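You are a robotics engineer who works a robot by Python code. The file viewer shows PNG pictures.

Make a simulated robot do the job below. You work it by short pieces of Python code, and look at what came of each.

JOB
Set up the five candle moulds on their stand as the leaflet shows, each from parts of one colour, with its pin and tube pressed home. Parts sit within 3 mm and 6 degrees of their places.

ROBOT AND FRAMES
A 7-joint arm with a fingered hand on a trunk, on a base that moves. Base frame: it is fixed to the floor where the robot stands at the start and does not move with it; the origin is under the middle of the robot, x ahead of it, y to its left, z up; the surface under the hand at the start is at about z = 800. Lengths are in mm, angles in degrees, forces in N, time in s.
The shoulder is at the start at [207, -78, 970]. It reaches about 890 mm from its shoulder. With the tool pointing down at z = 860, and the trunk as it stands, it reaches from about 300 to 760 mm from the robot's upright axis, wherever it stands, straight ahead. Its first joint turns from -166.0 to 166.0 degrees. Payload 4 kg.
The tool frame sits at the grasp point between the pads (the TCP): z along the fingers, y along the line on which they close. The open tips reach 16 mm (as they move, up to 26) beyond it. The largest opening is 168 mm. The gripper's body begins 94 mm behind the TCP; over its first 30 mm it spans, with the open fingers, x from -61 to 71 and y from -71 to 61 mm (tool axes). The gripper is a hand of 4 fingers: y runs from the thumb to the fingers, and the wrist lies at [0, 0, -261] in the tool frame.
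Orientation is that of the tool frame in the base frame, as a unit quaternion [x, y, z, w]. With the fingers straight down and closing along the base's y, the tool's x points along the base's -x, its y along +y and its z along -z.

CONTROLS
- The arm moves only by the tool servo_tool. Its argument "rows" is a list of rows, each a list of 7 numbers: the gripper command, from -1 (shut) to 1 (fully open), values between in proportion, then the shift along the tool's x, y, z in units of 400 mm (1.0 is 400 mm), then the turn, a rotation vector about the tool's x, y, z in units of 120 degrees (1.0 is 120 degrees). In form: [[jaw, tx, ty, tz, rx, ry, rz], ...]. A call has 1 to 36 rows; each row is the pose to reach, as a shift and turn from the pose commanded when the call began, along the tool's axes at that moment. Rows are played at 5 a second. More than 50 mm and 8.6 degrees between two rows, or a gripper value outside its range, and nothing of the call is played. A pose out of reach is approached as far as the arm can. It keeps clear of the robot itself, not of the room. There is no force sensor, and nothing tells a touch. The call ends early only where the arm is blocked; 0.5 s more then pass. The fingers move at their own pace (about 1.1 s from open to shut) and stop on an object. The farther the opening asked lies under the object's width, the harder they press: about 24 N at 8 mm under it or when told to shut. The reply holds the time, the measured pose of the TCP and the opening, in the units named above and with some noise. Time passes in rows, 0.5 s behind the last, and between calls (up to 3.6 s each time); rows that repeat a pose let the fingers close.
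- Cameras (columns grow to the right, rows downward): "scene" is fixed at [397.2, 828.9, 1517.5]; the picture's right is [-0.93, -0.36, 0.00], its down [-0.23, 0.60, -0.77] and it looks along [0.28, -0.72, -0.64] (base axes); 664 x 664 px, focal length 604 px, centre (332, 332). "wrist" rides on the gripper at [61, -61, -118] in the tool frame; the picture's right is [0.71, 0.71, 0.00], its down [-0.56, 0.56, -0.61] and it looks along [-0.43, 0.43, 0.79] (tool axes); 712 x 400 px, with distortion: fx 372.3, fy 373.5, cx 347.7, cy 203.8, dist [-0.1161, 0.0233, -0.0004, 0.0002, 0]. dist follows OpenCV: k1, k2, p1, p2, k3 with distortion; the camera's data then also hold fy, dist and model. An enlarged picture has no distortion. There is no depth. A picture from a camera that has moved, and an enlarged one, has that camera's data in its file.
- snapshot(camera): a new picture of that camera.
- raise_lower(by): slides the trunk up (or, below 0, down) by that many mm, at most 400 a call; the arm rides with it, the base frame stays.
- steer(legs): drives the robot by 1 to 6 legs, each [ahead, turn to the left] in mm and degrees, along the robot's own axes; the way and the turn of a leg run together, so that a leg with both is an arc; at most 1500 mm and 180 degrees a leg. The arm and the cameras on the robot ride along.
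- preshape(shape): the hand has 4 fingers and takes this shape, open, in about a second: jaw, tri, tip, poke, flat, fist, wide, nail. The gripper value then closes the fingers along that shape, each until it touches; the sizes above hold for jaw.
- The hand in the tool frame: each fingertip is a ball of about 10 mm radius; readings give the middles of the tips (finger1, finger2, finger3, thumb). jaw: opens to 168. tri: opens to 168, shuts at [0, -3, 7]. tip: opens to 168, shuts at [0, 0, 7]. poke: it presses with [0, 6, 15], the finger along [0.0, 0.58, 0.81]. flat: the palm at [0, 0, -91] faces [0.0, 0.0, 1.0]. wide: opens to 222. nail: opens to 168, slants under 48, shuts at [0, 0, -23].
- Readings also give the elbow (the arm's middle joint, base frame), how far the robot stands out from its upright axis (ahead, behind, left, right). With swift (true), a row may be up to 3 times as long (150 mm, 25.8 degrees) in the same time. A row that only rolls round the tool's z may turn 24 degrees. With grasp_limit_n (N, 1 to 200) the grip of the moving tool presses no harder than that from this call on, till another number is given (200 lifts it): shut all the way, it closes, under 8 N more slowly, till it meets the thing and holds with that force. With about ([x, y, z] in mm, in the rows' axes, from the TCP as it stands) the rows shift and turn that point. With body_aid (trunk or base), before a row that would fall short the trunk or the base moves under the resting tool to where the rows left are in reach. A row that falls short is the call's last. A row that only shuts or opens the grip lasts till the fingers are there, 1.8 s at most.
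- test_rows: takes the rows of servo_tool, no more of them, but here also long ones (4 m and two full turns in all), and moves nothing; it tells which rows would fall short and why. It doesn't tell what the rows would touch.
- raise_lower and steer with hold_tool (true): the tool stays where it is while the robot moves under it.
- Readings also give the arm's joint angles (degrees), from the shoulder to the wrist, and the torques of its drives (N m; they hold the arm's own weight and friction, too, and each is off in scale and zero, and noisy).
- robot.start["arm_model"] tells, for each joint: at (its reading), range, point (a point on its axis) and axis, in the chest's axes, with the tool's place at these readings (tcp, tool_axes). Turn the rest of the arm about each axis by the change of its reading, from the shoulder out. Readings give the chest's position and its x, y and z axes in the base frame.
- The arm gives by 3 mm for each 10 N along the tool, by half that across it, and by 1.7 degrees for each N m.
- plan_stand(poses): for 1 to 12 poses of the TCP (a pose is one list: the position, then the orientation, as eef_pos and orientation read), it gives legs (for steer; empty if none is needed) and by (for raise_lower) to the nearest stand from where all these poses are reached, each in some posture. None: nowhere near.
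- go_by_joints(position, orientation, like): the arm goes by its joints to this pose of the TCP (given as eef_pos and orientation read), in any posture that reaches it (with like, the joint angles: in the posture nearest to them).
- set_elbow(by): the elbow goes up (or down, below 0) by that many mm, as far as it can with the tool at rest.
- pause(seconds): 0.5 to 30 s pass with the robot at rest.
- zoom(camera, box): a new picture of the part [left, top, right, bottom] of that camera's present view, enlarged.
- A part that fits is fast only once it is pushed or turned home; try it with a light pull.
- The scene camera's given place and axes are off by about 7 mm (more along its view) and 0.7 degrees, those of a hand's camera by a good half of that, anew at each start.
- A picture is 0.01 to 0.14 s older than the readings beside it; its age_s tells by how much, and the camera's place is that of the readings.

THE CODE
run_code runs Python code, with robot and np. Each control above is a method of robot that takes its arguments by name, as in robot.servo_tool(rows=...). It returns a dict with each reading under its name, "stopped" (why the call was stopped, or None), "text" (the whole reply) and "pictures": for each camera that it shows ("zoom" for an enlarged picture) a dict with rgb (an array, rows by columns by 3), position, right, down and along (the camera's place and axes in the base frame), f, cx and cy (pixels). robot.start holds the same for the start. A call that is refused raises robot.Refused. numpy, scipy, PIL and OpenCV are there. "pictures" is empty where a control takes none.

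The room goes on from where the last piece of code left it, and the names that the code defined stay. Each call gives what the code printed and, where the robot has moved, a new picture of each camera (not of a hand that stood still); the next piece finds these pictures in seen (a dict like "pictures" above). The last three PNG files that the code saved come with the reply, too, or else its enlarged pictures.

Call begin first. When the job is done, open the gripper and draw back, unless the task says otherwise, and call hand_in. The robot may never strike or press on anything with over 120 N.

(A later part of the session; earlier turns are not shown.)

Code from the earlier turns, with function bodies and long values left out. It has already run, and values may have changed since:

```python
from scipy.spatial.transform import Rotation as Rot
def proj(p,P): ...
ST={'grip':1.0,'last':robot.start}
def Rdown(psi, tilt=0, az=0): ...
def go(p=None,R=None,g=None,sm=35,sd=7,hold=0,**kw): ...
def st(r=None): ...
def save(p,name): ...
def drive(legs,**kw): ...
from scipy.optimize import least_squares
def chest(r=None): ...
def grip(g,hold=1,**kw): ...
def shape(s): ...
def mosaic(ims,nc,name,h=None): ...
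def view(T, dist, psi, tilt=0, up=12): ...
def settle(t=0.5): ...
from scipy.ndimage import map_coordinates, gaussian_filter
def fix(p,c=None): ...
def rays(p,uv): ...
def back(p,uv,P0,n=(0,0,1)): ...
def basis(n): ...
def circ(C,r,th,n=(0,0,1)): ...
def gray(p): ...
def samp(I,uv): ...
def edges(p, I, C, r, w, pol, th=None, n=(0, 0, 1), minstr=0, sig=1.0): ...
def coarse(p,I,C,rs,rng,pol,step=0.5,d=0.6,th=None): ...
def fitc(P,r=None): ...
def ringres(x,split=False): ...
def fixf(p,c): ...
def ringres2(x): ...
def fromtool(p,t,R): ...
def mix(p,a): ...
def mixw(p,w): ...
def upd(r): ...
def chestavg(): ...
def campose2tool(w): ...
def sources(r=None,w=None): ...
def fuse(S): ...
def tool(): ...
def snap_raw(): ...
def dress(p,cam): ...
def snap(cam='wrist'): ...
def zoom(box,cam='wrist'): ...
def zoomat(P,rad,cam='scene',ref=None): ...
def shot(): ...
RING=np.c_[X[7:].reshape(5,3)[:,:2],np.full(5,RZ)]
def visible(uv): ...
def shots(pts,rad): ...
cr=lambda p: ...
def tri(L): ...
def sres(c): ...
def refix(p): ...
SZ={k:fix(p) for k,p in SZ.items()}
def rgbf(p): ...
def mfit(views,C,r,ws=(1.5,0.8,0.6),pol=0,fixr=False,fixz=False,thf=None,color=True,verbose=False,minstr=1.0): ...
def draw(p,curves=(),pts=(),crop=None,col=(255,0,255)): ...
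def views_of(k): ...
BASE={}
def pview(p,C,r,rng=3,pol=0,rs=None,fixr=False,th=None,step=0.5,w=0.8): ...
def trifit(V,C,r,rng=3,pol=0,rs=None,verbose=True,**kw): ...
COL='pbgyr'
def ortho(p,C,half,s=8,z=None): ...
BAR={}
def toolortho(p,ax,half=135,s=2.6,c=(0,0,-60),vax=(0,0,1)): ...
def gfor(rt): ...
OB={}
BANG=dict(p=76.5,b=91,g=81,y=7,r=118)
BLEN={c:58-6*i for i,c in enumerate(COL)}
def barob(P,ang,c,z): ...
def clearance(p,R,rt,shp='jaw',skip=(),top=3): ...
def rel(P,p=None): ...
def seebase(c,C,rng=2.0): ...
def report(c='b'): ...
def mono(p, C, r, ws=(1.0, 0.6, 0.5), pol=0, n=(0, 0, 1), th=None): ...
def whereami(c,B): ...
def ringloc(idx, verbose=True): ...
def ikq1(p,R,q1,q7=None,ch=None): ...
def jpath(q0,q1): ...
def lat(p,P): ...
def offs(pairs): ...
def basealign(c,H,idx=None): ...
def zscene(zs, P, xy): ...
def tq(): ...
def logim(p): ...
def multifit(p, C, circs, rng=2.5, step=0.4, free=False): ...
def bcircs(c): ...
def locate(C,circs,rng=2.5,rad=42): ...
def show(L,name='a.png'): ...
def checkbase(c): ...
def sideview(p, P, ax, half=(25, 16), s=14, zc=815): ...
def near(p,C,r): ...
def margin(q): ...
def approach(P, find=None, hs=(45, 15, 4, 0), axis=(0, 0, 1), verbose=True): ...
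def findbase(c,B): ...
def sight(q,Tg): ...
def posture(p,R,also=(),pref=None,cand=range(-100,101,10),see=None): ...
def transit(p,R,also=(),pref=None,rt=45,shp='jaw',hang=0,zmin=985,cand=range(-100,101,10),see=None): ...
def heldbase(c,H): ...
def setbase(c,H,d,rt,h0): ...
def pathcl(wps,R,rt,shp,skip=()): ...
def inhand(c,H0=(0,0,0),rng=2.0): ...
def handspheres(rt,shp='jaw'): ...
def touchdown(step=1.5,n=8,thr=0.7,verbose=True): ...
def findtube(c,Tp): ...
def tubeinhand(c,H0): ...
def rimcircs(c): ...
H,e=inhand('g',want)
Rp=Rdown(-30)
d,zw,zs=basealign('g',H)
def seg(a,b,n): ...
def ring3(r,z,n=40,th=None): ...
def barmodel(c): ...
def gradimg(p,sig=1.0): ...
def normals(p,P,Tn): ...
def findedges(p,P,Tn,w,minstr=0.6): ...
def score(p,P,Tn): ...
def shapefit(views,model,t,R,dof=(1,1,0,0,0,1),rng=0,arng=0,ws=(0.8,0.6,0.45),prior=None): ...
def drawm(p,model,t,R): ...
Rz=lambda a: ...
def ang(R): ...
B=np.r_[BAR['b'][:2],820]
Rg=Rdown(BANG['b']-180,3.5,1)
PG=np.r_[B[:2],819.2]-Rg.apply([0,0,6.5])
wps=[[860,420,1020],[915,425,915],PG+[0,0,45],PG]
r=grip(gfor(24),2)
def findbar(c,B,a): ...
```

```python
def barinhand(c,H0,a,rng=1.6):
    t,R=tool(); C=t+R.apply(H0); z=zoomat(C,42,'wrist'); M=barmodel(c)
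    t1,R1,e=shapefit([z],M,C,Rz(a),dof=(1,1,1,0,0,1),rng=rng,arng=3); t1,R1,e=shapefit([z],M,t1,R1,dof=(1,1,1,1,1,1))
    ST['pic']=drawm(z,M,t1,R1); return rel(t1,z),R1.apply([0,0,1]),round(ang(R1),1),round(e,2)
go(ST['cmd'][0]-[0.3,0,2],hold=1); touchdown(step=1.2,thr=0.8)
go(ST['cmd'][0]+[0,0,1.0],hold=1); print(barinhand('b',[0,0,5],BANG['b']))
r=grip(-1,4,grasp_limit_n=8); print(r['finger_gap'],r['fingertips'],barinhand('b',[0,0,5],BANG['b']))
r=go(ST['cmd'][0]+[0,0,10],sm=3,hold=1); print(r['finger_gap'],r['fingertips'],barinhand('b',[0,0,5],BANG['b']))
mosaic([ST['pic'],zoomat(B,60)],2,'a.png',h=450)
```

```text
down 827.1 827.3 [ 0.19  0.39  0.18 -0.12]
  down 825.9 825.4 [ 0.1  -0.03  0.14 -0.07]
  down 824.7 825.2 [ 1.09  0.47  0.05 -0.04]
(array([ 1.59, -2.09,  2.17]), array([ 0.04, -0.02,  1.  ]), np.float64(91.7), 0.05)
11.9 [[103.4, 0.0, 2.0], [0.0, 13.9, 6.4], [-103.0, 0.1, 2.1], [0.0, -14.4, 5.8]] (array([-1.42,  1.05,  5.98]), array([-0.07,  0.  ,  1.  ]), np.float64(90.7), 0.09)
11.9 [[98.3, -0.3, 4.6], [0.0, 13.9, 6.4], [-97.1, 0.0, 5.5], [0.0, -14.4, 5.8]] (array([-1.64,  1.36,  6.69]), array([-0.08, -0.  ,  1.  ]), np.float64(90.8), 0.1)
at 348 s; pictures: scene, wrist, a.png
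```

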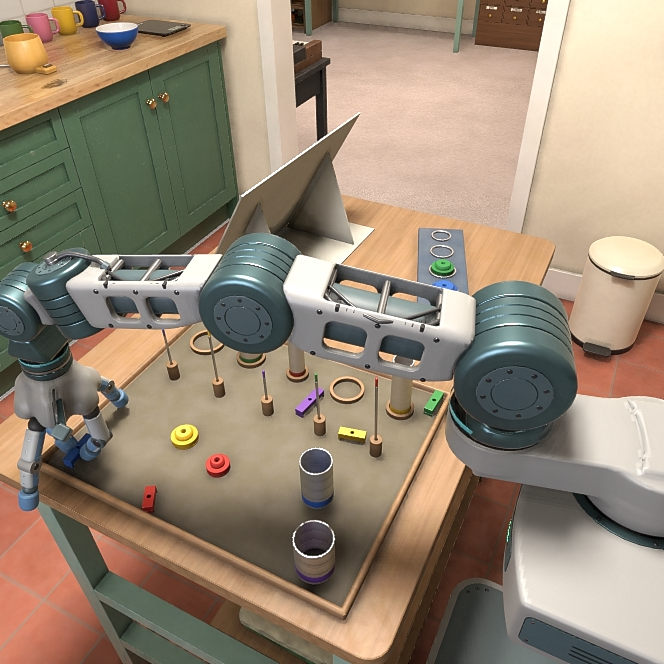

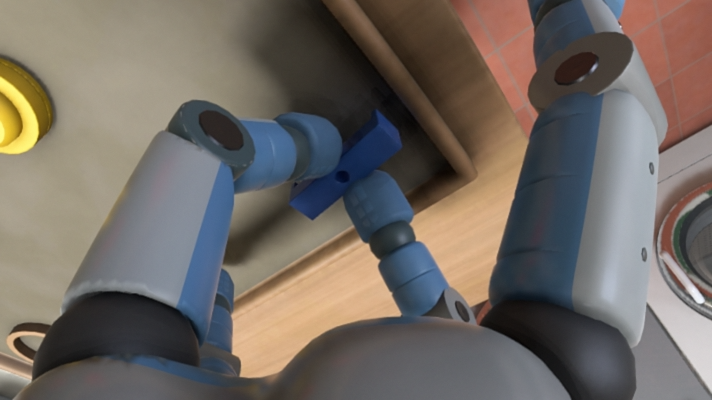

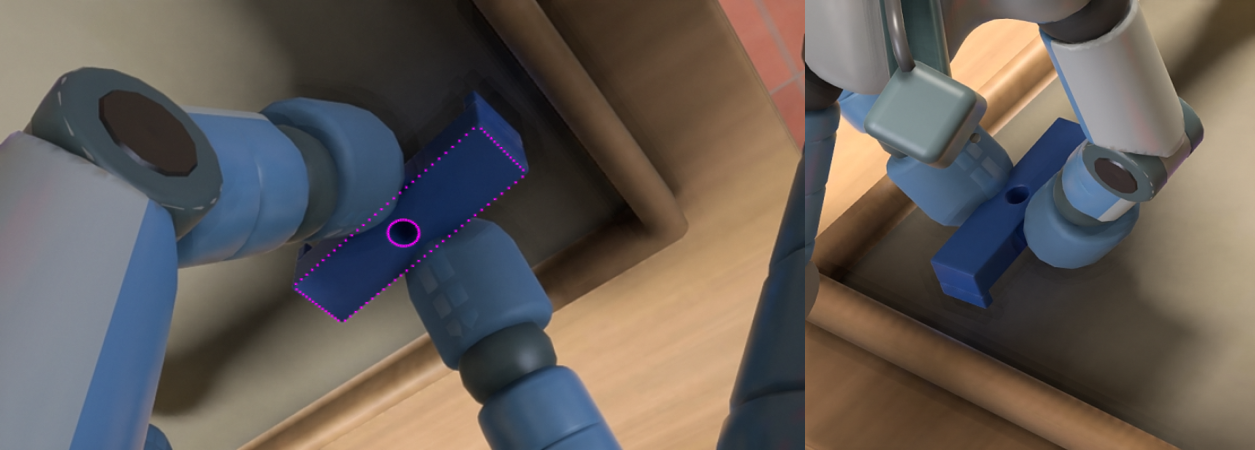

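```python
OB['bar_b']=[]
res=[]
for x in range(660,800,15):
    for y in range(310,460,15):
        if np.hypot(x-760,y-374)<78: continue
        for ps in range(-180,0,10):
            res.append((clearance([x,y,826],Rdown(ps),23,'tip2',top=1)[0],x,y,ps))
print(sorted(res)[::-1][:8])
gone=[k for k in OB if k[:4] in('tube','pin_','base')]
for c in 'pgyr':
    for rt in (23,20):
        print(c,rt,[clearance([*BAR[c][:2],825.5],Rdown(BANG[c]+a),rt,'tip2',skip=gone+['bar_'+c],top=3) for a in (0,)])
```

```text
[((24.6, 'rim'), 705, 445, -90), ((24.6, 'rim'), 705, 445, -100), ((23.4, 'rim'), 720, 445, -100), ((21.9, 'tube_p'), 690, 445, -90), ((21.0, 'rim'), 690, 445, -80), ((20.9, 'tube_p'), 690, 445, -100), ((19.8, 'rim'), 705, 445, -110), ((18.6, 'rim'), 720, 445, -110)]
p 23 [[(-1.5, 'rim'), (8.4, 'wring_b'), (13.4, 'hold_g')]]
p 20 [[(-1.5, 'rim'), (8.4, 'wring_b'), (14.0, 'hold_g')]]
g 23 [[(-9.2, 'rim'), (6.3, 'wring_y'), (17.0, 'hold_r')]]
g 20 [[(-9.5, 'rim'), (7.2, 'wring_y'), (17.0, 'hold_r')]]
y 23 [[(-6.8, 'rim'), (4.1, 'hold_p'), (9.7, 'bar_p')]]
y 20 [[(-6.8, 'rim'), (4.1, 'hold_p'), (9.7, 'bar_p')]]
r 23 [[(-6.4, 'rim'), (92.9, 'hold_y'), (100.1, 'hold_b')]]
r 20 [[(-5.0, 'rim'), (92.9, 'hold_y'), (100.1, 'hold_b')]]
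at 348 s; pictures: none, as the robot has not moved
```

```python
go(ST['cmd'][0]+[0,0,30],sm=10); go([900,430,880],Rdown(-92),sm=15); go([705,443,880],Rdown(-95),sm=25); go([705,443,830],sm=10,hold=1); st()
print(barinhand('b',[0,0,6],85)); touchdown(thr=0.9)
go(ST['cmd'][0]+[0,0,1.2]); r=grip(gfor(24),2); go(ST['cmd'][0]+[0,0,60],sm=12,hold=1)
def locbar(c,B,a,rng=3.2,arng=6,scene=True):
    V=[zoomat(B,45,'wrist')]+([zoomat(B,55)] if scene else []); t,R,e=shapefit(V,barmodel(c),B,Rz(a),rng=rng,arng=arng); mosaic([drawm(v,barmodel(c),t,R) for v in V],2,'a.png',h=450); print(c,t,ang(R),e); return t,ang(R)
BAR['b'],BANG['b']=locbar('b',np.array([705,443,820.]),85); OB['bar_b']=barob(BAR['b'],BANG['b'],'b',820)
```

```text
pos [703.9 442.1 828.9] err [-1.1 -0.9 -1.1] angerr [-0.24  0.09  0.06] gap 11.9 q [-20.4, -1.1, 26.6, 124.4, 0.3, 29.1, 21.5] base [178.5, 314.0, -5.1] trunk [-589.0, 1.0] t 353.5
(array([-1.94,  1.81,  7.27]), array([-0.02,  0.02,  1.  ]), np.float64(84.4), 0.07)
  down 828.5 828.9 [ 0.49 -0.32  0.04 -0.03]
  down 827.0 827.3 [ 0.16 -0.18  0.02  0.08]
  down 825.5 825.8 [ 0.29 -0.2   0.02  0.  ]
  down 824.0 824.7 [ 0.02 -0.2   0.01  0.05]
  down 822.5 823.3 [ 0.73  0.09 -0.01  0.  ]
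  down 821.0 823.1 [ 1.88  0.96 -0.06  0.23]
b [702.38 443.04 820.  ] 84.86150429572449 0.09473050728368675
at 360 s; pictures: scene, wrist, a.png
```

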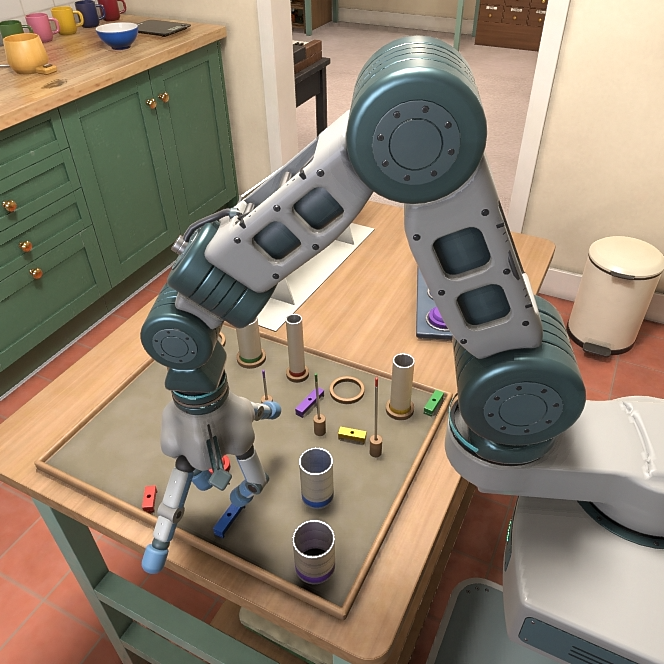

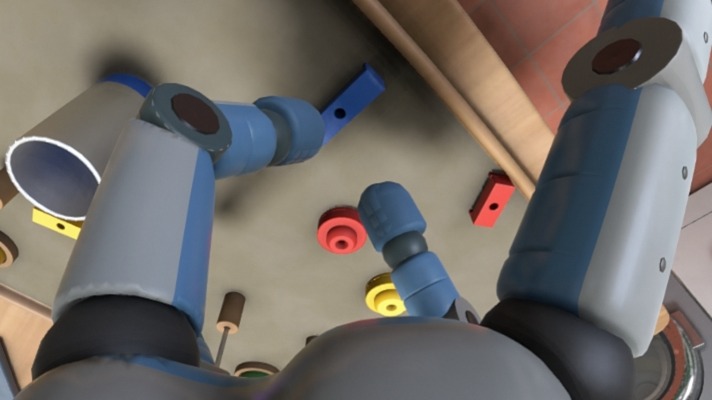

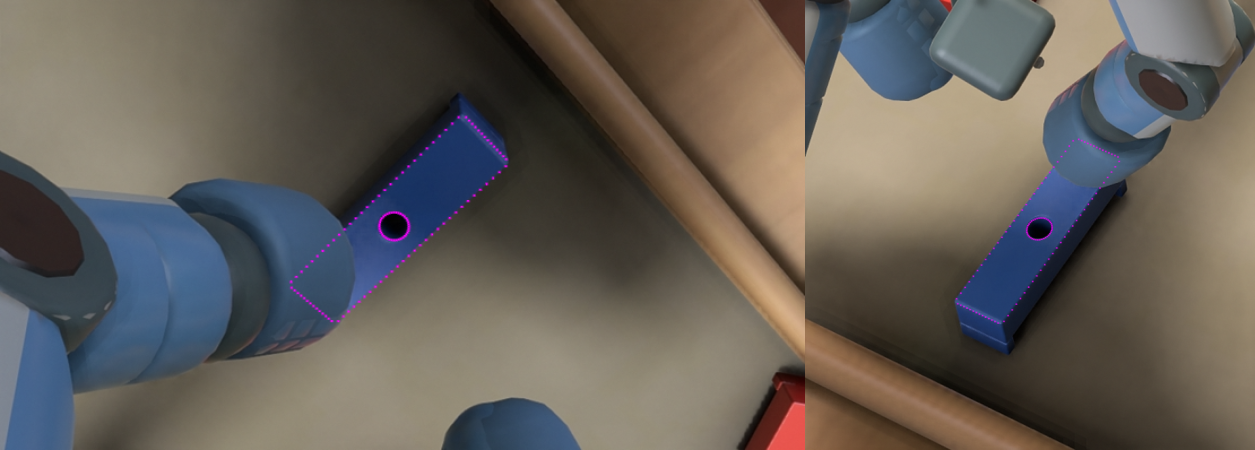

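```python
go(ST['cmd'][0]*[1,1,0]+[0,0,1030],sm=25); shape('jaw'); grip(gfor(35),2)
transit([590,278,1090],Rdown(-50),cand=(-40,));st()
drive([[-140,0]]); drive([[0,90]]); drive([[-150,0]]); r=drive([[0,-90]])
print(r['stands out'])
```

```text
posture [array([-40.,  65., -16., 116.,  -0.,  80., -70.])] 7 path [ 590.    278.   1029.84    0.  ] [ 704.92  442.78 1090.      0.25] (109.3, 'pin_r') None
pos [ 589.8  277.8 1089.9] err [-0.2 -0.2 -0.1] angerr [ 0.21 -0.1  -0.16] gap 49.2 q [-37.5, 63.0, -17.5, 117.8, -1.5, 79.7, -68.8] base [178.6, 314.0, -5.1] trunk [-589.0, 1.0] t 367.8
drive None [37.7, 330.4, -4.8] [37.0, 327.0, 1106.6] -4.858805460732519
drive None [34.0, 328.1, 86.0] [36.0, 328.1, 1105.1] 85.79069350085824
drive None [26.5, 179.9, 86.0] [26.1, 178.5, 1104.8] 85.97439288507208
drive None [27.1, 182.2, -4.2] [26.1, 179.7, 1105.3] -4.140317132802276
[478.0, 263.0, 267.0, 267.0]
at 379 s; pictures: scene, wrist
```

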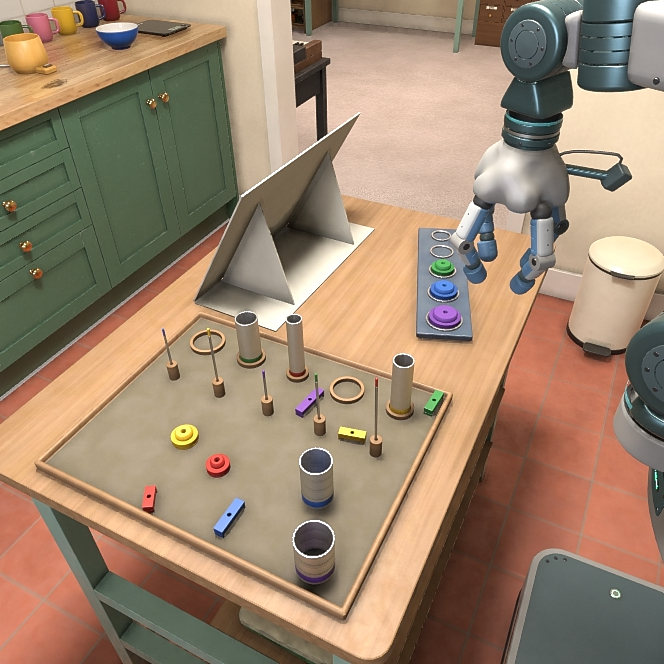

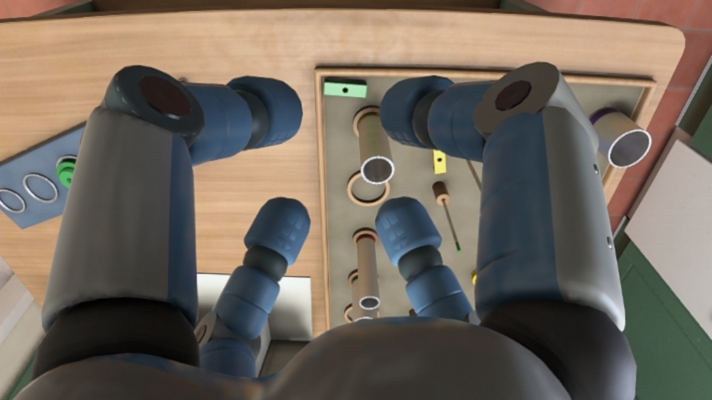

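```python
drive([[137,-0.8]]); st()
def pickbase4(c,psi,pref=None):
    i=COL.index(c); B=BASE[c]; rt=29-3*i+15; Rg=Rdown(psi); PG=np.r_[B[:2],825.3]; cl=clearance(PG,Rg,rt,skip=['base_'+c]); print(cl); assert cl[0][0]>8
    r=grip(gfor(rt),2); print(r['fingertips'])
    transit([*PG[:2],1020],Rg,[(PG,Rg)],pref=pref)
    approach(PG,findbase(c,B),hs=(45,15,4))
    want=Rg.inv().apply(B-PG); H,e=inhand(c,[0,0,3.5]); dw=Rg.apply(H-want); print(H,dw); assert np.linalg.norm(dw-[0,0,-4])<2.5
    go(ST['cmd'][0]+dw*[0.6,0.6,1],sm=5,hold=1); print(inhand(c,want),tq())
    r=grip(-1,4,grasp_limit_n=10); print(r['finger_gap'],r['fingertips'],inhand(c,want))
    r=go(ST['cmd'][0]+[0,0,25],sm=4,hold=1); H,e=inhand(c,want); print(r['finger_gap'],r['fingertips'],H,e)
    save(ST['pic'],'a.png'); return H
print([(ps,clearance([*BASE['r'][:2],825],Rdown(ps),32,skip=['base_r'],top=1)) for ps in range(-90,0,15)])
H=pickbase4('r',-65,pref=0)
```

```text
drive None [168.5, 163.9, -5.2] [163.8, 168.0, 1105.8] -5.0196222609354555
pos [ 575.7  131.8 1090.1] err [0. 0. 0.] angerr [0. 0. 0.] gap 49.2 q [-37.5, 62.6, -17.4, 117.7, -0.8, 79.8, -69.1] base [168.5, 163.9, -5.2] trunk [-589.0, 1.0] t 380.6
[(-90, [(13.6, 'base_y')]), (-75, [(20.9, 'base_y')]), (-60, [(21.5, 'bar_b')]), (-45, [(14.5, 'base_y')]), (-30, [(9.9, 'base_y')]), (-15, [(9.6, 'base_y')])]
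[(24.2, 'bar_b'), (25.2, 'base_y'), (40.3, 'bar_r')]
[[31.7, 0.9, 7.2], [-0.2, 31.9, 6.3], [-31.0, -0.1, 5.3], [0.2, -32.1, 7.6]]
posture [array([-20.,  -9.,  21.,  87.,  -0.,  72.,  -1.]), array([-20.,  -9.,  41.,  99.,  -0.,  40.,  -1.])] 2 path [ 576.05  131.41 1020.      0.  ] [ 760.08  373.77 1090.46    0.18] (99.9, 'pin_y') None
 h 45 err [-1.13  0.72  0.4 ] seen [ 0.41 -0.03  0.  ] tq [-14.62  -3.78   0.05  -0.02]
 h 15 err [0.59 0.54 0.01] seen [ 0.49 -0.09  0.  ] tq [-15.03  -3.54   0.06   0.13]
 h 4 err [ 0.96 -0.29  0.63] seen [ 0.99 -0.88  0.  ] tq [-14.86  -3.89   0.04   0.04]
[ 0.98 -1.03  3.46] [-1.35  0.45 -4.03]
(array([-0.54, -0.08, -0.56]), 0.05412518501371455) [ -0.62   0.42 -15.28  -3.51   0.05   0.05  -0.05]
31.5 [[23.3, 0.1, 6.0], [-0.6, 24.5, 5.7], [-24.2, 0.5, 5.5], [0.0, -22.7, 5.9]] (array([-0.96,  0.3 , -0.42]), 0.0616598378588078)
31.5 [[23.3, 0.1, 6.0], [-0.6, 24.5, 5.7], [-24.2, 0.5, 5.5], [0.0, -22.7, 5.9]] [-1.09  0.5  -0.06] 0.06165016756441588
at 394 s; pictures: scene, wrist, a.png
```

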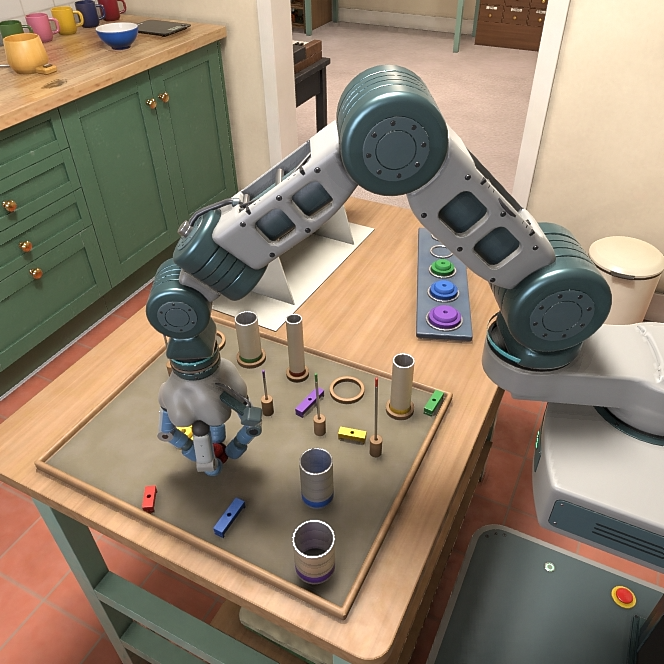

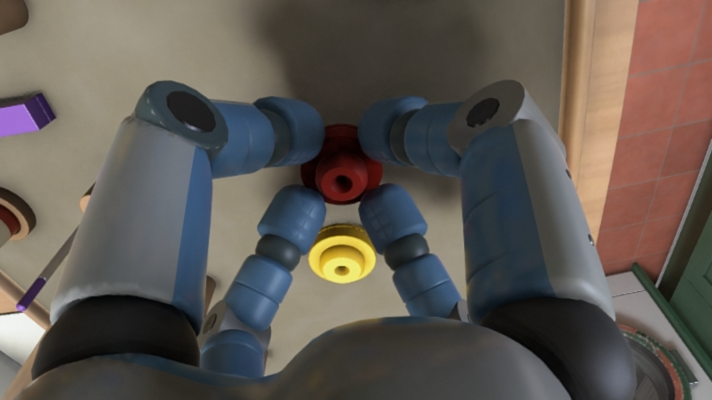

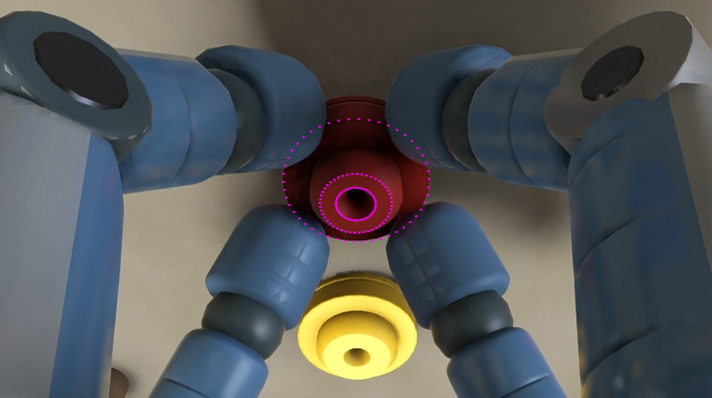

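```python
def tostand(c,H,zlow=850,shp='jaw'):
    i=COL.index(c); Rp=Rdown(-30)
    go(ST['cmd'][0]*[1,1,0]+[0,0,1020],sm=20)
    transit([600,60,1030],Rdown(-40),pref=50,shp=shp)
    transit([*RING[i][:2],1020],Rp,[([*RING[i][:2],835],Rp)],see=RING[i],shp=shp)
    go(np.r_[(RING[i]-Rp.apply(H))[:2],zlow],sm=20,hold=1);st()
OB['base_r']=[]
tostand('r',H); d,zw,zs=basealign('r',H,idx=[2,3,4])
```

```text
posture [array([ 60., -74.,  -1., 114.,  -0.,  67., -41.])] 7 path [ 600.     60.   1021.02    0.  ] [ 759.48  374.67 1031.24    0.24] (84.5, 'pin_y') None
posture [array([  50.,   -3.,   39.,   60.,    0.,   81., -112.]), array([  50.,   -3.,   52.,   75.,    0.,   53., -112.])] 1 path [ 598.85 -352.25 1020.      0.  ] [ 682.59   60.36 1040.94    0.16] (76.9, 'leaf') 136
pos [ 612.9 -352.5  850.2] err [-0.04 -0.35  0.2 ] angerr [ 0.    0.   -0.02] gap 30.7 q [51.1, -4.3, 49.9, 75.4, 0.0, 54.7, -111.7] base [168.2, 163.9, -5.2] trunk [-589.0, 1.0] t 403.9
  mono [ 3.34  1.07 27.62] scene [ 2.08 -1.95 27.62] tri [ 1.8   0.82 29.37] res 0.59 inhand [-3.59  1.88  3.02] 0.1 0.22
  ring 2 [ 0.04 -0.75  0.  ] 0.07 79
  ring 3 [-0.1  -1.07  0.  ] 0.08 15
  ring 4 [ 0.38 -0.5   0.  ] 0.12 35
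offset [1.26 1.29]
at 404 s; pictures: scene, wrist, a.png
```

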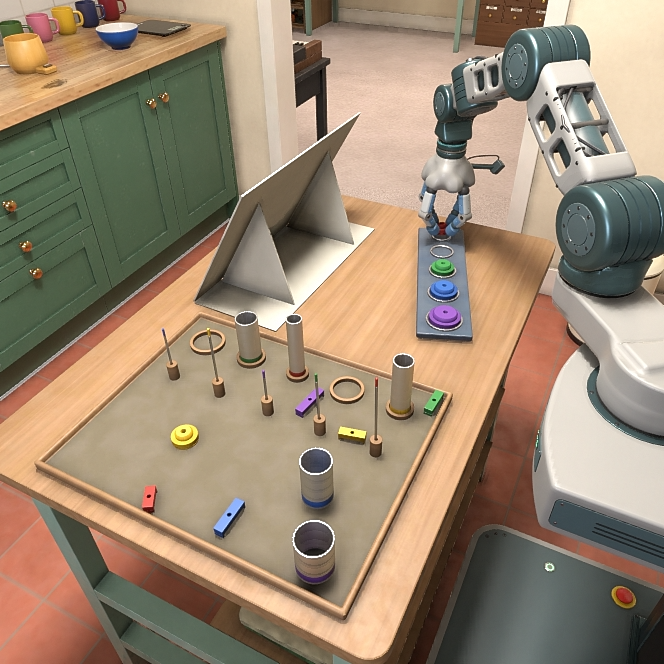

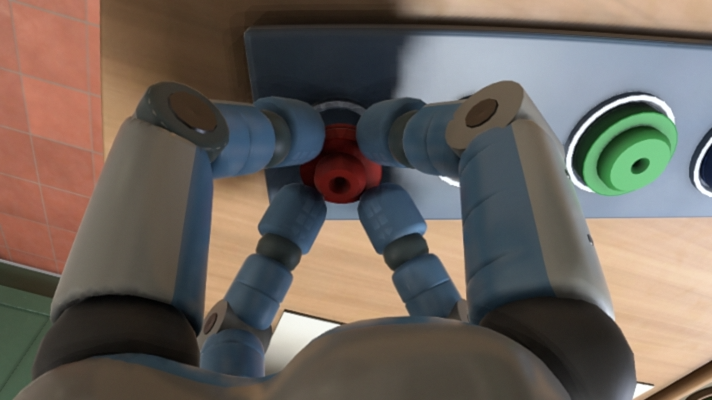

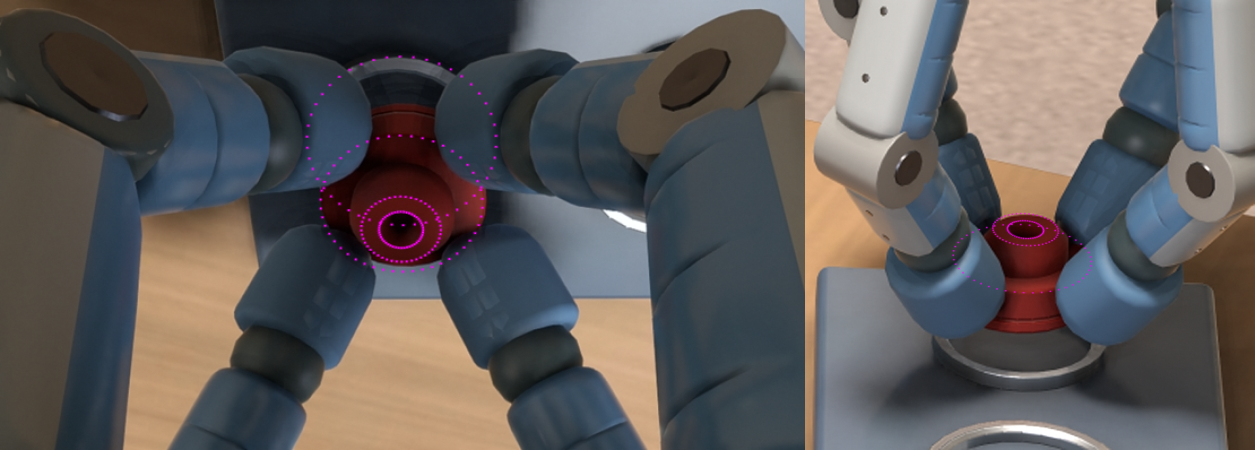

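```python
def basemodel(c): return np.concatenate([ring3(r,dz,40) for r,dz in bcircs(c)])
t,R=tool(); zw=zoomat(t,25,'wrist'); zs=zoomat(t,35)
M=basemodel('r'); t1,R1,e=shapefit([zw,zs],M,RING[4]+[1.8,0.8,29.4],Rot.identity(),dof=(1,1,1,1,1,0),ws=(1.2,1,0.8,0.6,0.45))
print(t1-RING[4],R1.apply([0,0,1]),e,rel(t1),ST['last']['fingertips'])
mosaic([drawm(zw,M,t1,R1),drawm(zs,M,t1,R1)],2,'a.png',h=600)
```

```text
[ 2.16  0.85 29.19] [ 0.08 -0.02  1.  ] 0.09278221856173785 [-2.68  1.09  1.46] [[21.8, -0.1, 6.2], [0.0, 23.1, 5.7], [-24.2, 0.5, 5.5], [0.0, -22.7, 5.9]]
at 404 s; pictures: a.png
```

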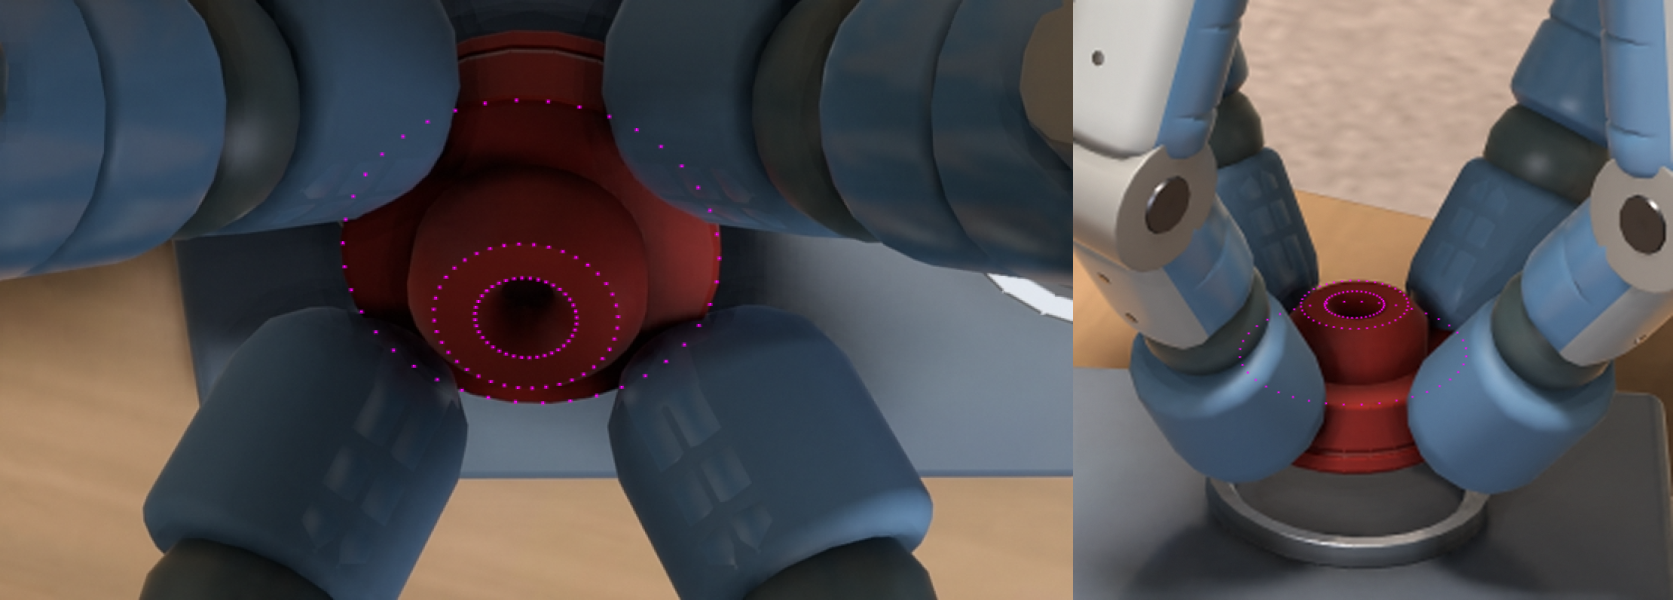

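```python
def fullbase(c,C,R1):
    t,R=tool(); zw=zoomat(t,30,'wrist'); zs=zoomat(t,40); M=basemodel(c)
    t1,R1,e=shapefit([zw,zs],M,C,R1,dof=(1,1,1,1,1,0),rng=1.2,ws=(1.2,1,0.8,0.6,0.45)); i=COL.index(c)
    print(' top',t1-RING[i],'axis',R1.apply([0,0,1]),'bottom',t1-R1.apply([0,0,19])-RING[i],round(e,2),tq()[2:4]); mosaic([drawm(zw,M,t1,R1),drawm(zs,M,t1,R1)],2,'a.png',h=450); return t1,R1
mv=np.array([-0.5,-1.5,-7.5]); go(ST['cmd'][0]+mv,sm=4,hold=1); t1,R1=fullbase('r',t1+mv,R1)
b=t1-R1.apply([0,0,19])-RING[4]; mv=np.r_[-0.7*(b[:2]-[0.1,-0.3]),-2.5]
if np.linalg.norm(b[:2])<2:
    for k in range(3):
        go(ST['cmd'][0]+mv,hold=1); t1,R1=fullbase('r',t1+mv*[1,1,0.8],R1); mv=np.array([0,0,-2.])
```

```text
top [ 1.22 -1.1  21.71] axis [ 0.08 -0.02  1.  ] bottom [-0.26 -0.63  2.77] 0.09 [-17.67  -4.18]
 top [ 1.22 -1.06 20.57] axis [ 0.08 -0.02  1.  ] bottom [-0.22 -0.63  1.63] 0.07 [-17.78  -4.36]
 top [ 2.3  -0.92 18.29] axis [ 0.08 -0.03  1.  ] bottom [ 0.83 -0.38 -0.64] 0.1 [-17.83  -4.15]
 top [ 1.86 -0.44 16.8 ] axis [ 0.07 -0.02  1.  ] bottom [ 0.57 -0.09 -2.16] 0.07 [-17.29  -4.08]
at 408 s; pictures: scene, wrist, a.png
```

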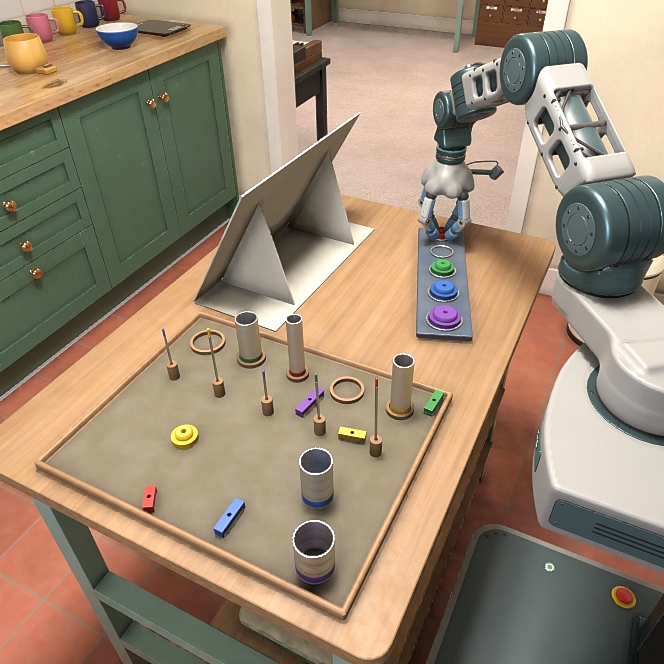

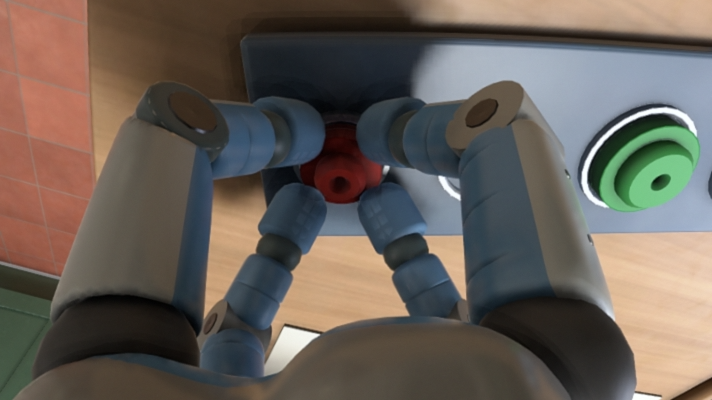

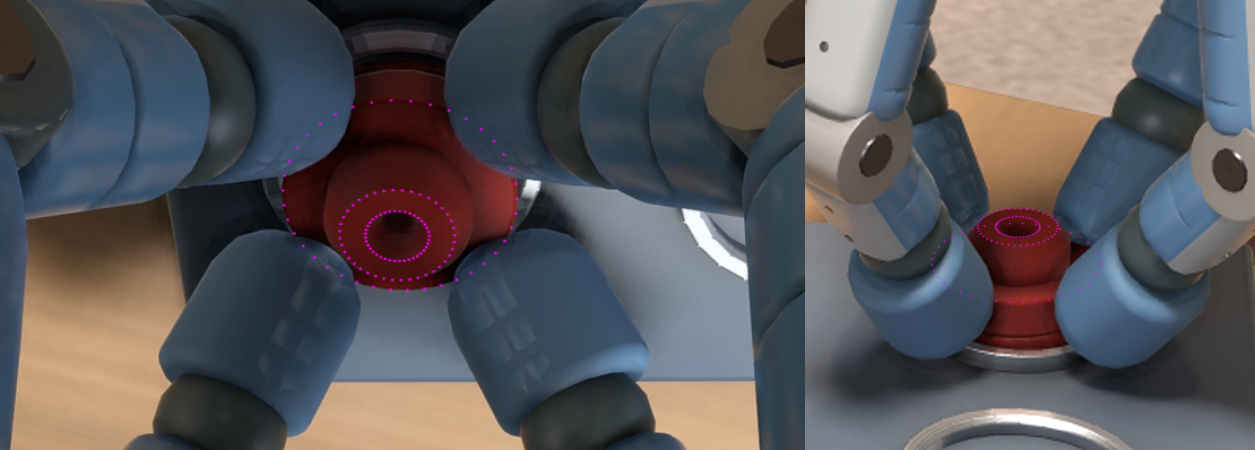

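```python
go(ST['cmd'][0]+[-0.3,0,-0.8],hold=1); grip(gfor(32),2); go(ST['cmd'][0]+[0,0,70],sm=12,hold=1)
L=checkbase('r'); OB['base_r']=[(*RING[4][:2],17,827),(*RING[4][:2],11,835)]
M=basemodel('r'); t1,R1,e=shapefit([L['zw'],L['zs']],M,L['Q'],Rot.identity(),dof=(1,1,1,1,1,0)); print(t1-RING[4],R1.apply([0,0,1]),e)
```

```text
r top-ring [ 0.13 -0.24 15.58] 0.09 scene [-0.1   0.03 15.8 ] wrist [-0.01 -0.26 15.8 ]
[ 0.11 -0.23 15.6 ] [-0.  0.  1.] 0.06286649699759027
at 411 s; pictures: scene, wrist, a.png
```

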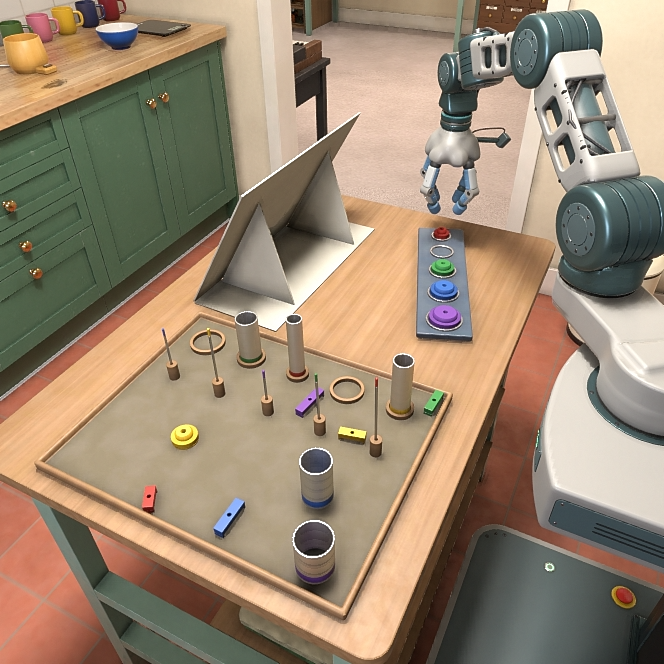

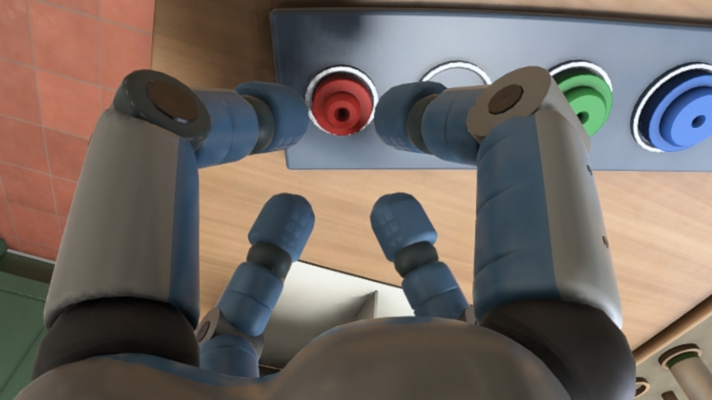

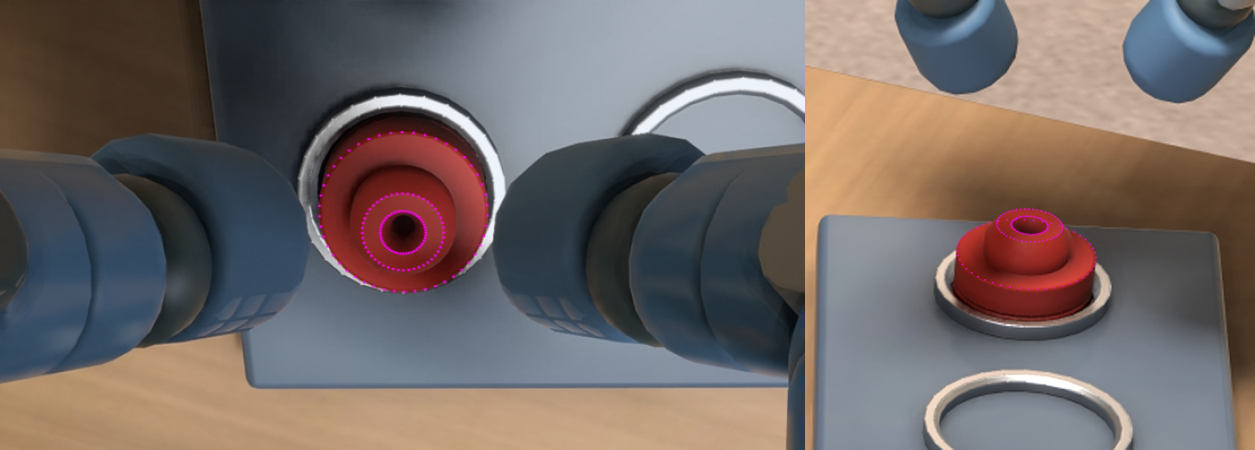

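```python
def totray(shp='jaw'):
    go(ST['cmd'][0]*[1,1,0]+[0,0,1030],sm=25); transit([600,60,1040],Rdown(-40),pref=50,shp=shp)
def pickbase4(c,psi,pref=None):
    i=COL.index(c); B=BASE[c]; rt=29-3*i+15; Rg=Rdown(psi); PG=np.r_[B[:2],824.7]; cl=clearance(PG,Rg,rt,skip=['base_'+c]); print(cl); assert cl[0][0]>8
    r=grip(gfor(rt),2); print(r['fingertips'])
    transit([*PG[:2],1020],Rg,[(PG,Rg)],pref=pref)
    approach(PG,findbase(c,B),hs=(45,15,4))
    want=Rg.inv().apply(B-PG); H,e=inhand(c,[0,0,3.5]); dw=Rg.apply(H-want); print(H,dw); assert np.linalg.norm(dw-[0,0,-4])<2.5
    go(ST['cmd'][0]+dw*[0.6,0.6,1],sm=5,hold=1); print(inhand(c,want),tq())
    r=grip(-1,4,grasp_limit_n=8); print(r['finger_gap'],r['fingertips'],inhand(c,want))
    r=go(ST['cmd'][0]+[0,0,25],sm=4,hold=1); H,e=inhand(c,want); print(r['finger_gap'],r['fingertips'],H,e)
    save(ST['pic'],'a.png'); return H
totray(); transit([700,300,1040],Rdown(-50),pref=10)
H=pickbase4('y',-60,pref=0); OB['base_y']=[]
```

```text
posture [array([ 50., -62.,  -7., 119.,   0.,  69., -43.])] 5 path [ 600.   -352.7  1030.78    0.  ] [ 680.94   60.   1054.51    0.01] (83.2, 'leaf') None
posture [array([-20.,  -2.,   3., 108.,  -0.,  70., -23.])] 3 path [ 599.48   61.09 1040.      0.  ] [ 700.89  300.   1041.3     0.18] (96.3, 'tube_r') None
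[(38.9, 'pin_y'), (42.0, 'hold_y'), (43.8, 'bar_r')]
[[33.5, 0.1, 5.6], [-0.2, 34.0, 7.9], [-34.6, 0.0, 6.9], [0.0, -34.0, 6.8]]
posture [array([-20.,  -2.,  36.,  65.,   0.,  79., -13.]), array([-20.,  -2.,  51.,  79.,   0.,  50., -13.])] 2 path [ 699.8   300.38 1020.      0.  ] [ 833.84  344.88 1043.07    0.24] (86.8, 'pin_y') None
 h 45 err [-0.96  0.09  0.69] seen [0.36 0.4  0.  ] tq [-16.94  -4.06   0.1   -0.02]
 h 15 err [ 0.58  0.22 -0.32] seen [-0.08  0.28  0.  ] tq [-17.02  -4.33   0.07   0.11]
 h 4 err [-0.29  0.32  0.1 ] seen [0.93 0.28 0.  ] tq [-17.44  -3.97   0.05   0.03]
[-0.26 -0.07  2.56] [ 0.07 -0.26 -3.77]
(array([-0.26, -0.22, -0.92]), 0.05491550764050146) [ -0.68   0.35 -17.39  -4.2    0.04   0.01  -0.06]
32.7 [[26.9, -0.5, 6.4], [-0.9, 28.2, 7.1], [-26.0, 0.4, 7.0], [-0.1, -24.9, 7.9]] (array([-0.04,  1.29, -0.5 ]), 0.057543025450451424)
33.2 [[26.9, -0.5, 6.4], [-0.9, 28.2, 7.1], [-26.0, 0.4, 7.0], [-0.1, -24.9, 7.9]] [-0.13  1.4  -0.31] 0.05510190972695561
at 429 s; pictures: scene, wrist, a.png
```

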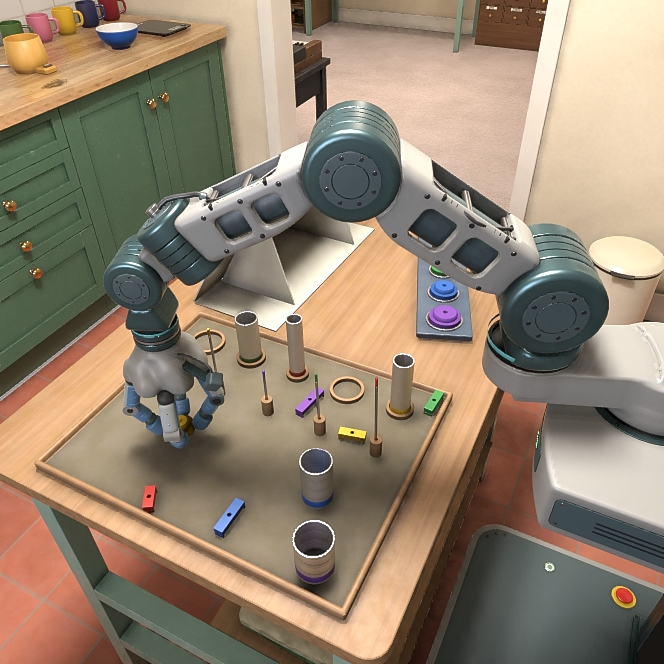

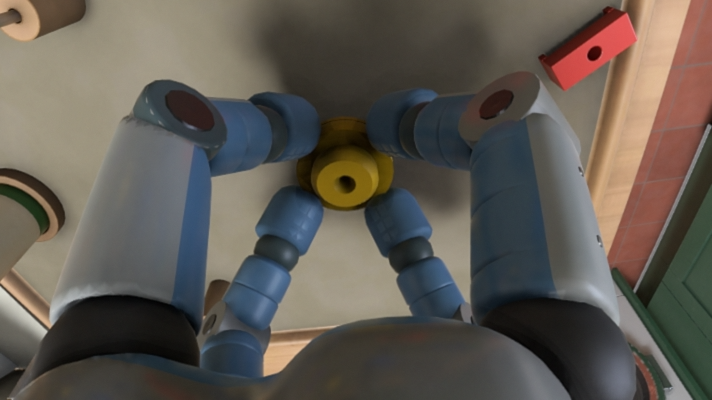

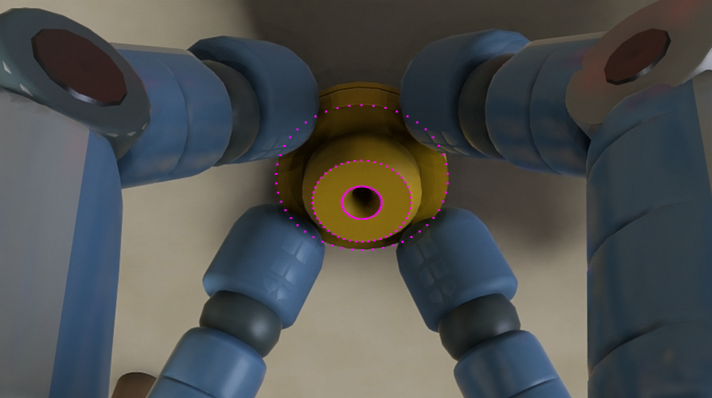

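```python
tostand('y',H); t,R=tool(); t1,R1=fullbase('y',t+R.apply(H),Rot.identity()); d,zw,zs=basealign('y',rel(t1)); print(clearance([*RING[3][:2],834],Rdown(-30),35))
```

```text
posture [array([ 60., -74.,  -1., 114.,   0.,  67., -41.])] 7 path [ 600.     60.   1020.23    0.  ] [ 835.33  345.26 1038.01    0.22] (72.3, 'pin_y') None
posture [array([  50.,   -6.,   23.,   84.,    0.,   72., -109.]), array([  50.,   -6.,   41.,   96.,    0.,   43., -109.])] 1 path [ 597.45 -288.43 1020.      0.  ] [ 651.68   60.43 1034.13    0.32] (110.5, 'leaf') 132
pos [ 596.  -289.8  849.1] err [-0.64 -0.22 -0.9 ] angerr [-0.28 -0.16 -0.13] gap 33.1 q [51.3, -7.8, 38.6, 96.5, 0.0, 44.7, -108.3] base [168.2, 163.9, -5.2] trunk [-589.0, 1.0] t 440.1
 top [-0.37  0.07 31.06] axis [0.   0.01 1.  ] bottom [-0.46 -0.12 12.06] 0.07 [-15.44  -3.9 ]
  mono [-0.23  0.01 30.91] scene [-0.45 -0.02 30.91] tri [-0.38  0.01 30.98] res 0.18 inhand [-0.35  1.65 -0.29] 0.06 0.09
  ring 2 [ 29.11 -43.14   0.  ] 0.09 5
  ring 3 [ 0.01 -0.77  0.  ] 0.05 35
  ring 4 [-0.47  0.16  0.  ] 0.15 18
offset [-0.63  0.69]
[(16.3, 'base_g'), (17.4, 'base_r'), (82.9, 'base_b')]
at 440 s; pictures: scene, wrist, a.png
```

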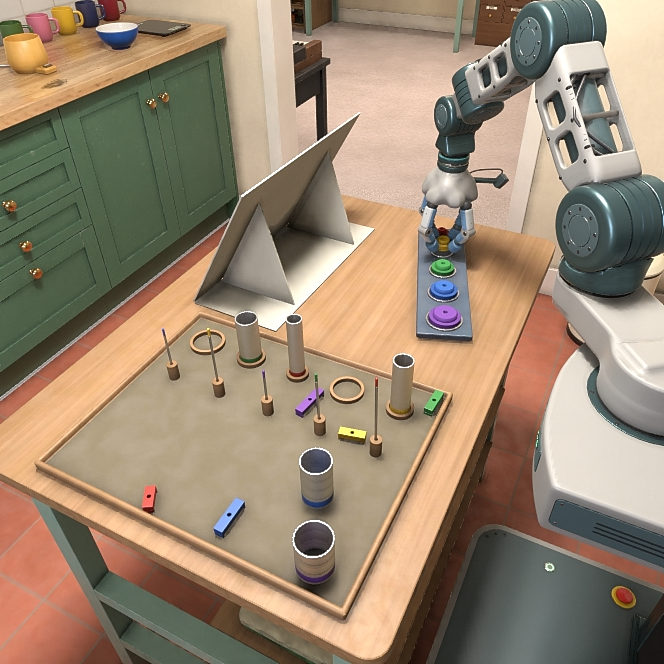

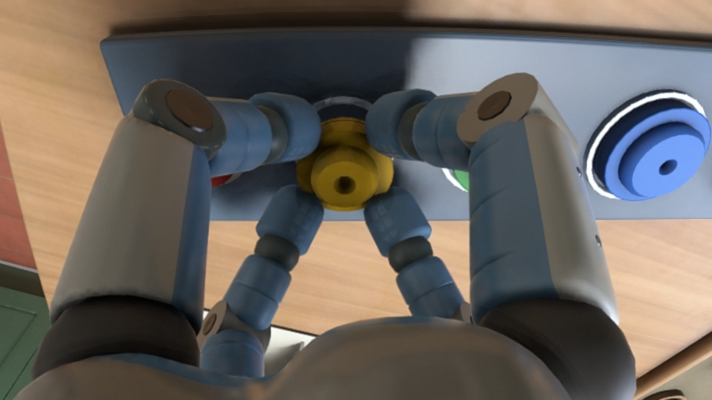

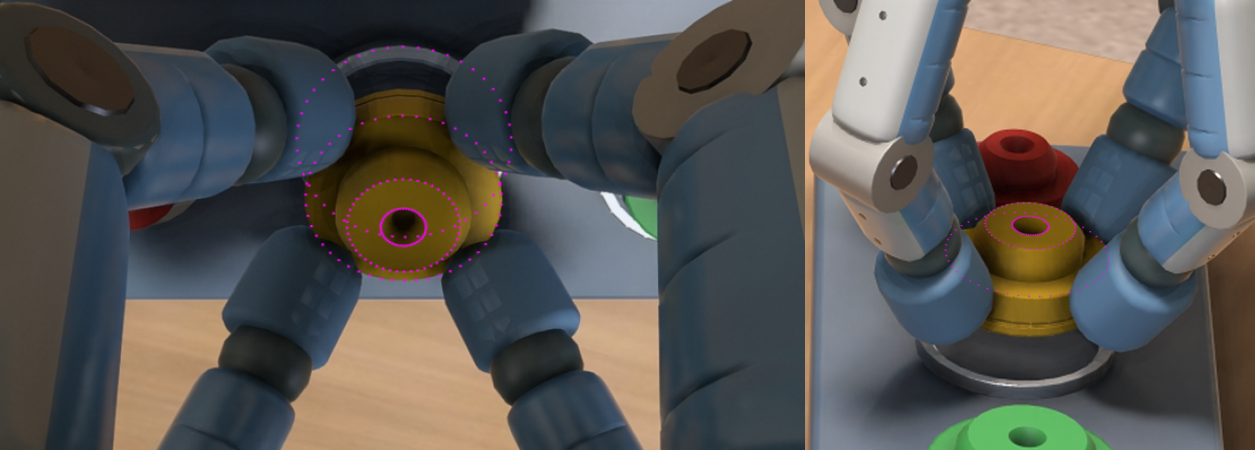

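```python
setbase('y',rel(t1),d*0.8,35,31.0)
```

```text
mono [ 0.32 -0.12 21.95] scene [ 0.31  0.01 21.95] tri [ 0.34 -0.11 21.89] res 0.03 inhand [-0.03  0.96 -0.73] 0.06 0.08
  ring 2 [-0.01  0.12  0.  ] 0.13 22
  ring 3 [ 0.01 -0.36  0.  ] 0.06 51
  ring 4 [0.05 0.04 0.  ] 0.05 23
offset [ 0.29 -0.17]
839.5 840.0 top 21.53 lat -0.74 [-0.14 -0.07 -0.14  0.03  0.03  0.01 -0.01]
837.5 837.64 top 19.06 lat -0.68 [-0.06 -0.11 -0.37  0.17  0.02  0.    0.  ]
835.5 835.68 top 16.54 lat 0.05 [-0.27 -0.28  0.21  0.37 -0.03  0.02 -0.02]
833.5 835.12 top 16.03 lat 0.09 [-0.36 -0.22  1.37  0.78 -0.05 -0.05 -0.03]
y top-ring [ 0.1   0.47 15.88] 0.41 scene [ 0.27  0.3  15.8 ] wrist [-0.08  0.48 15.8 ]
at 450 s; pictures: scene, wrist, a.png
```

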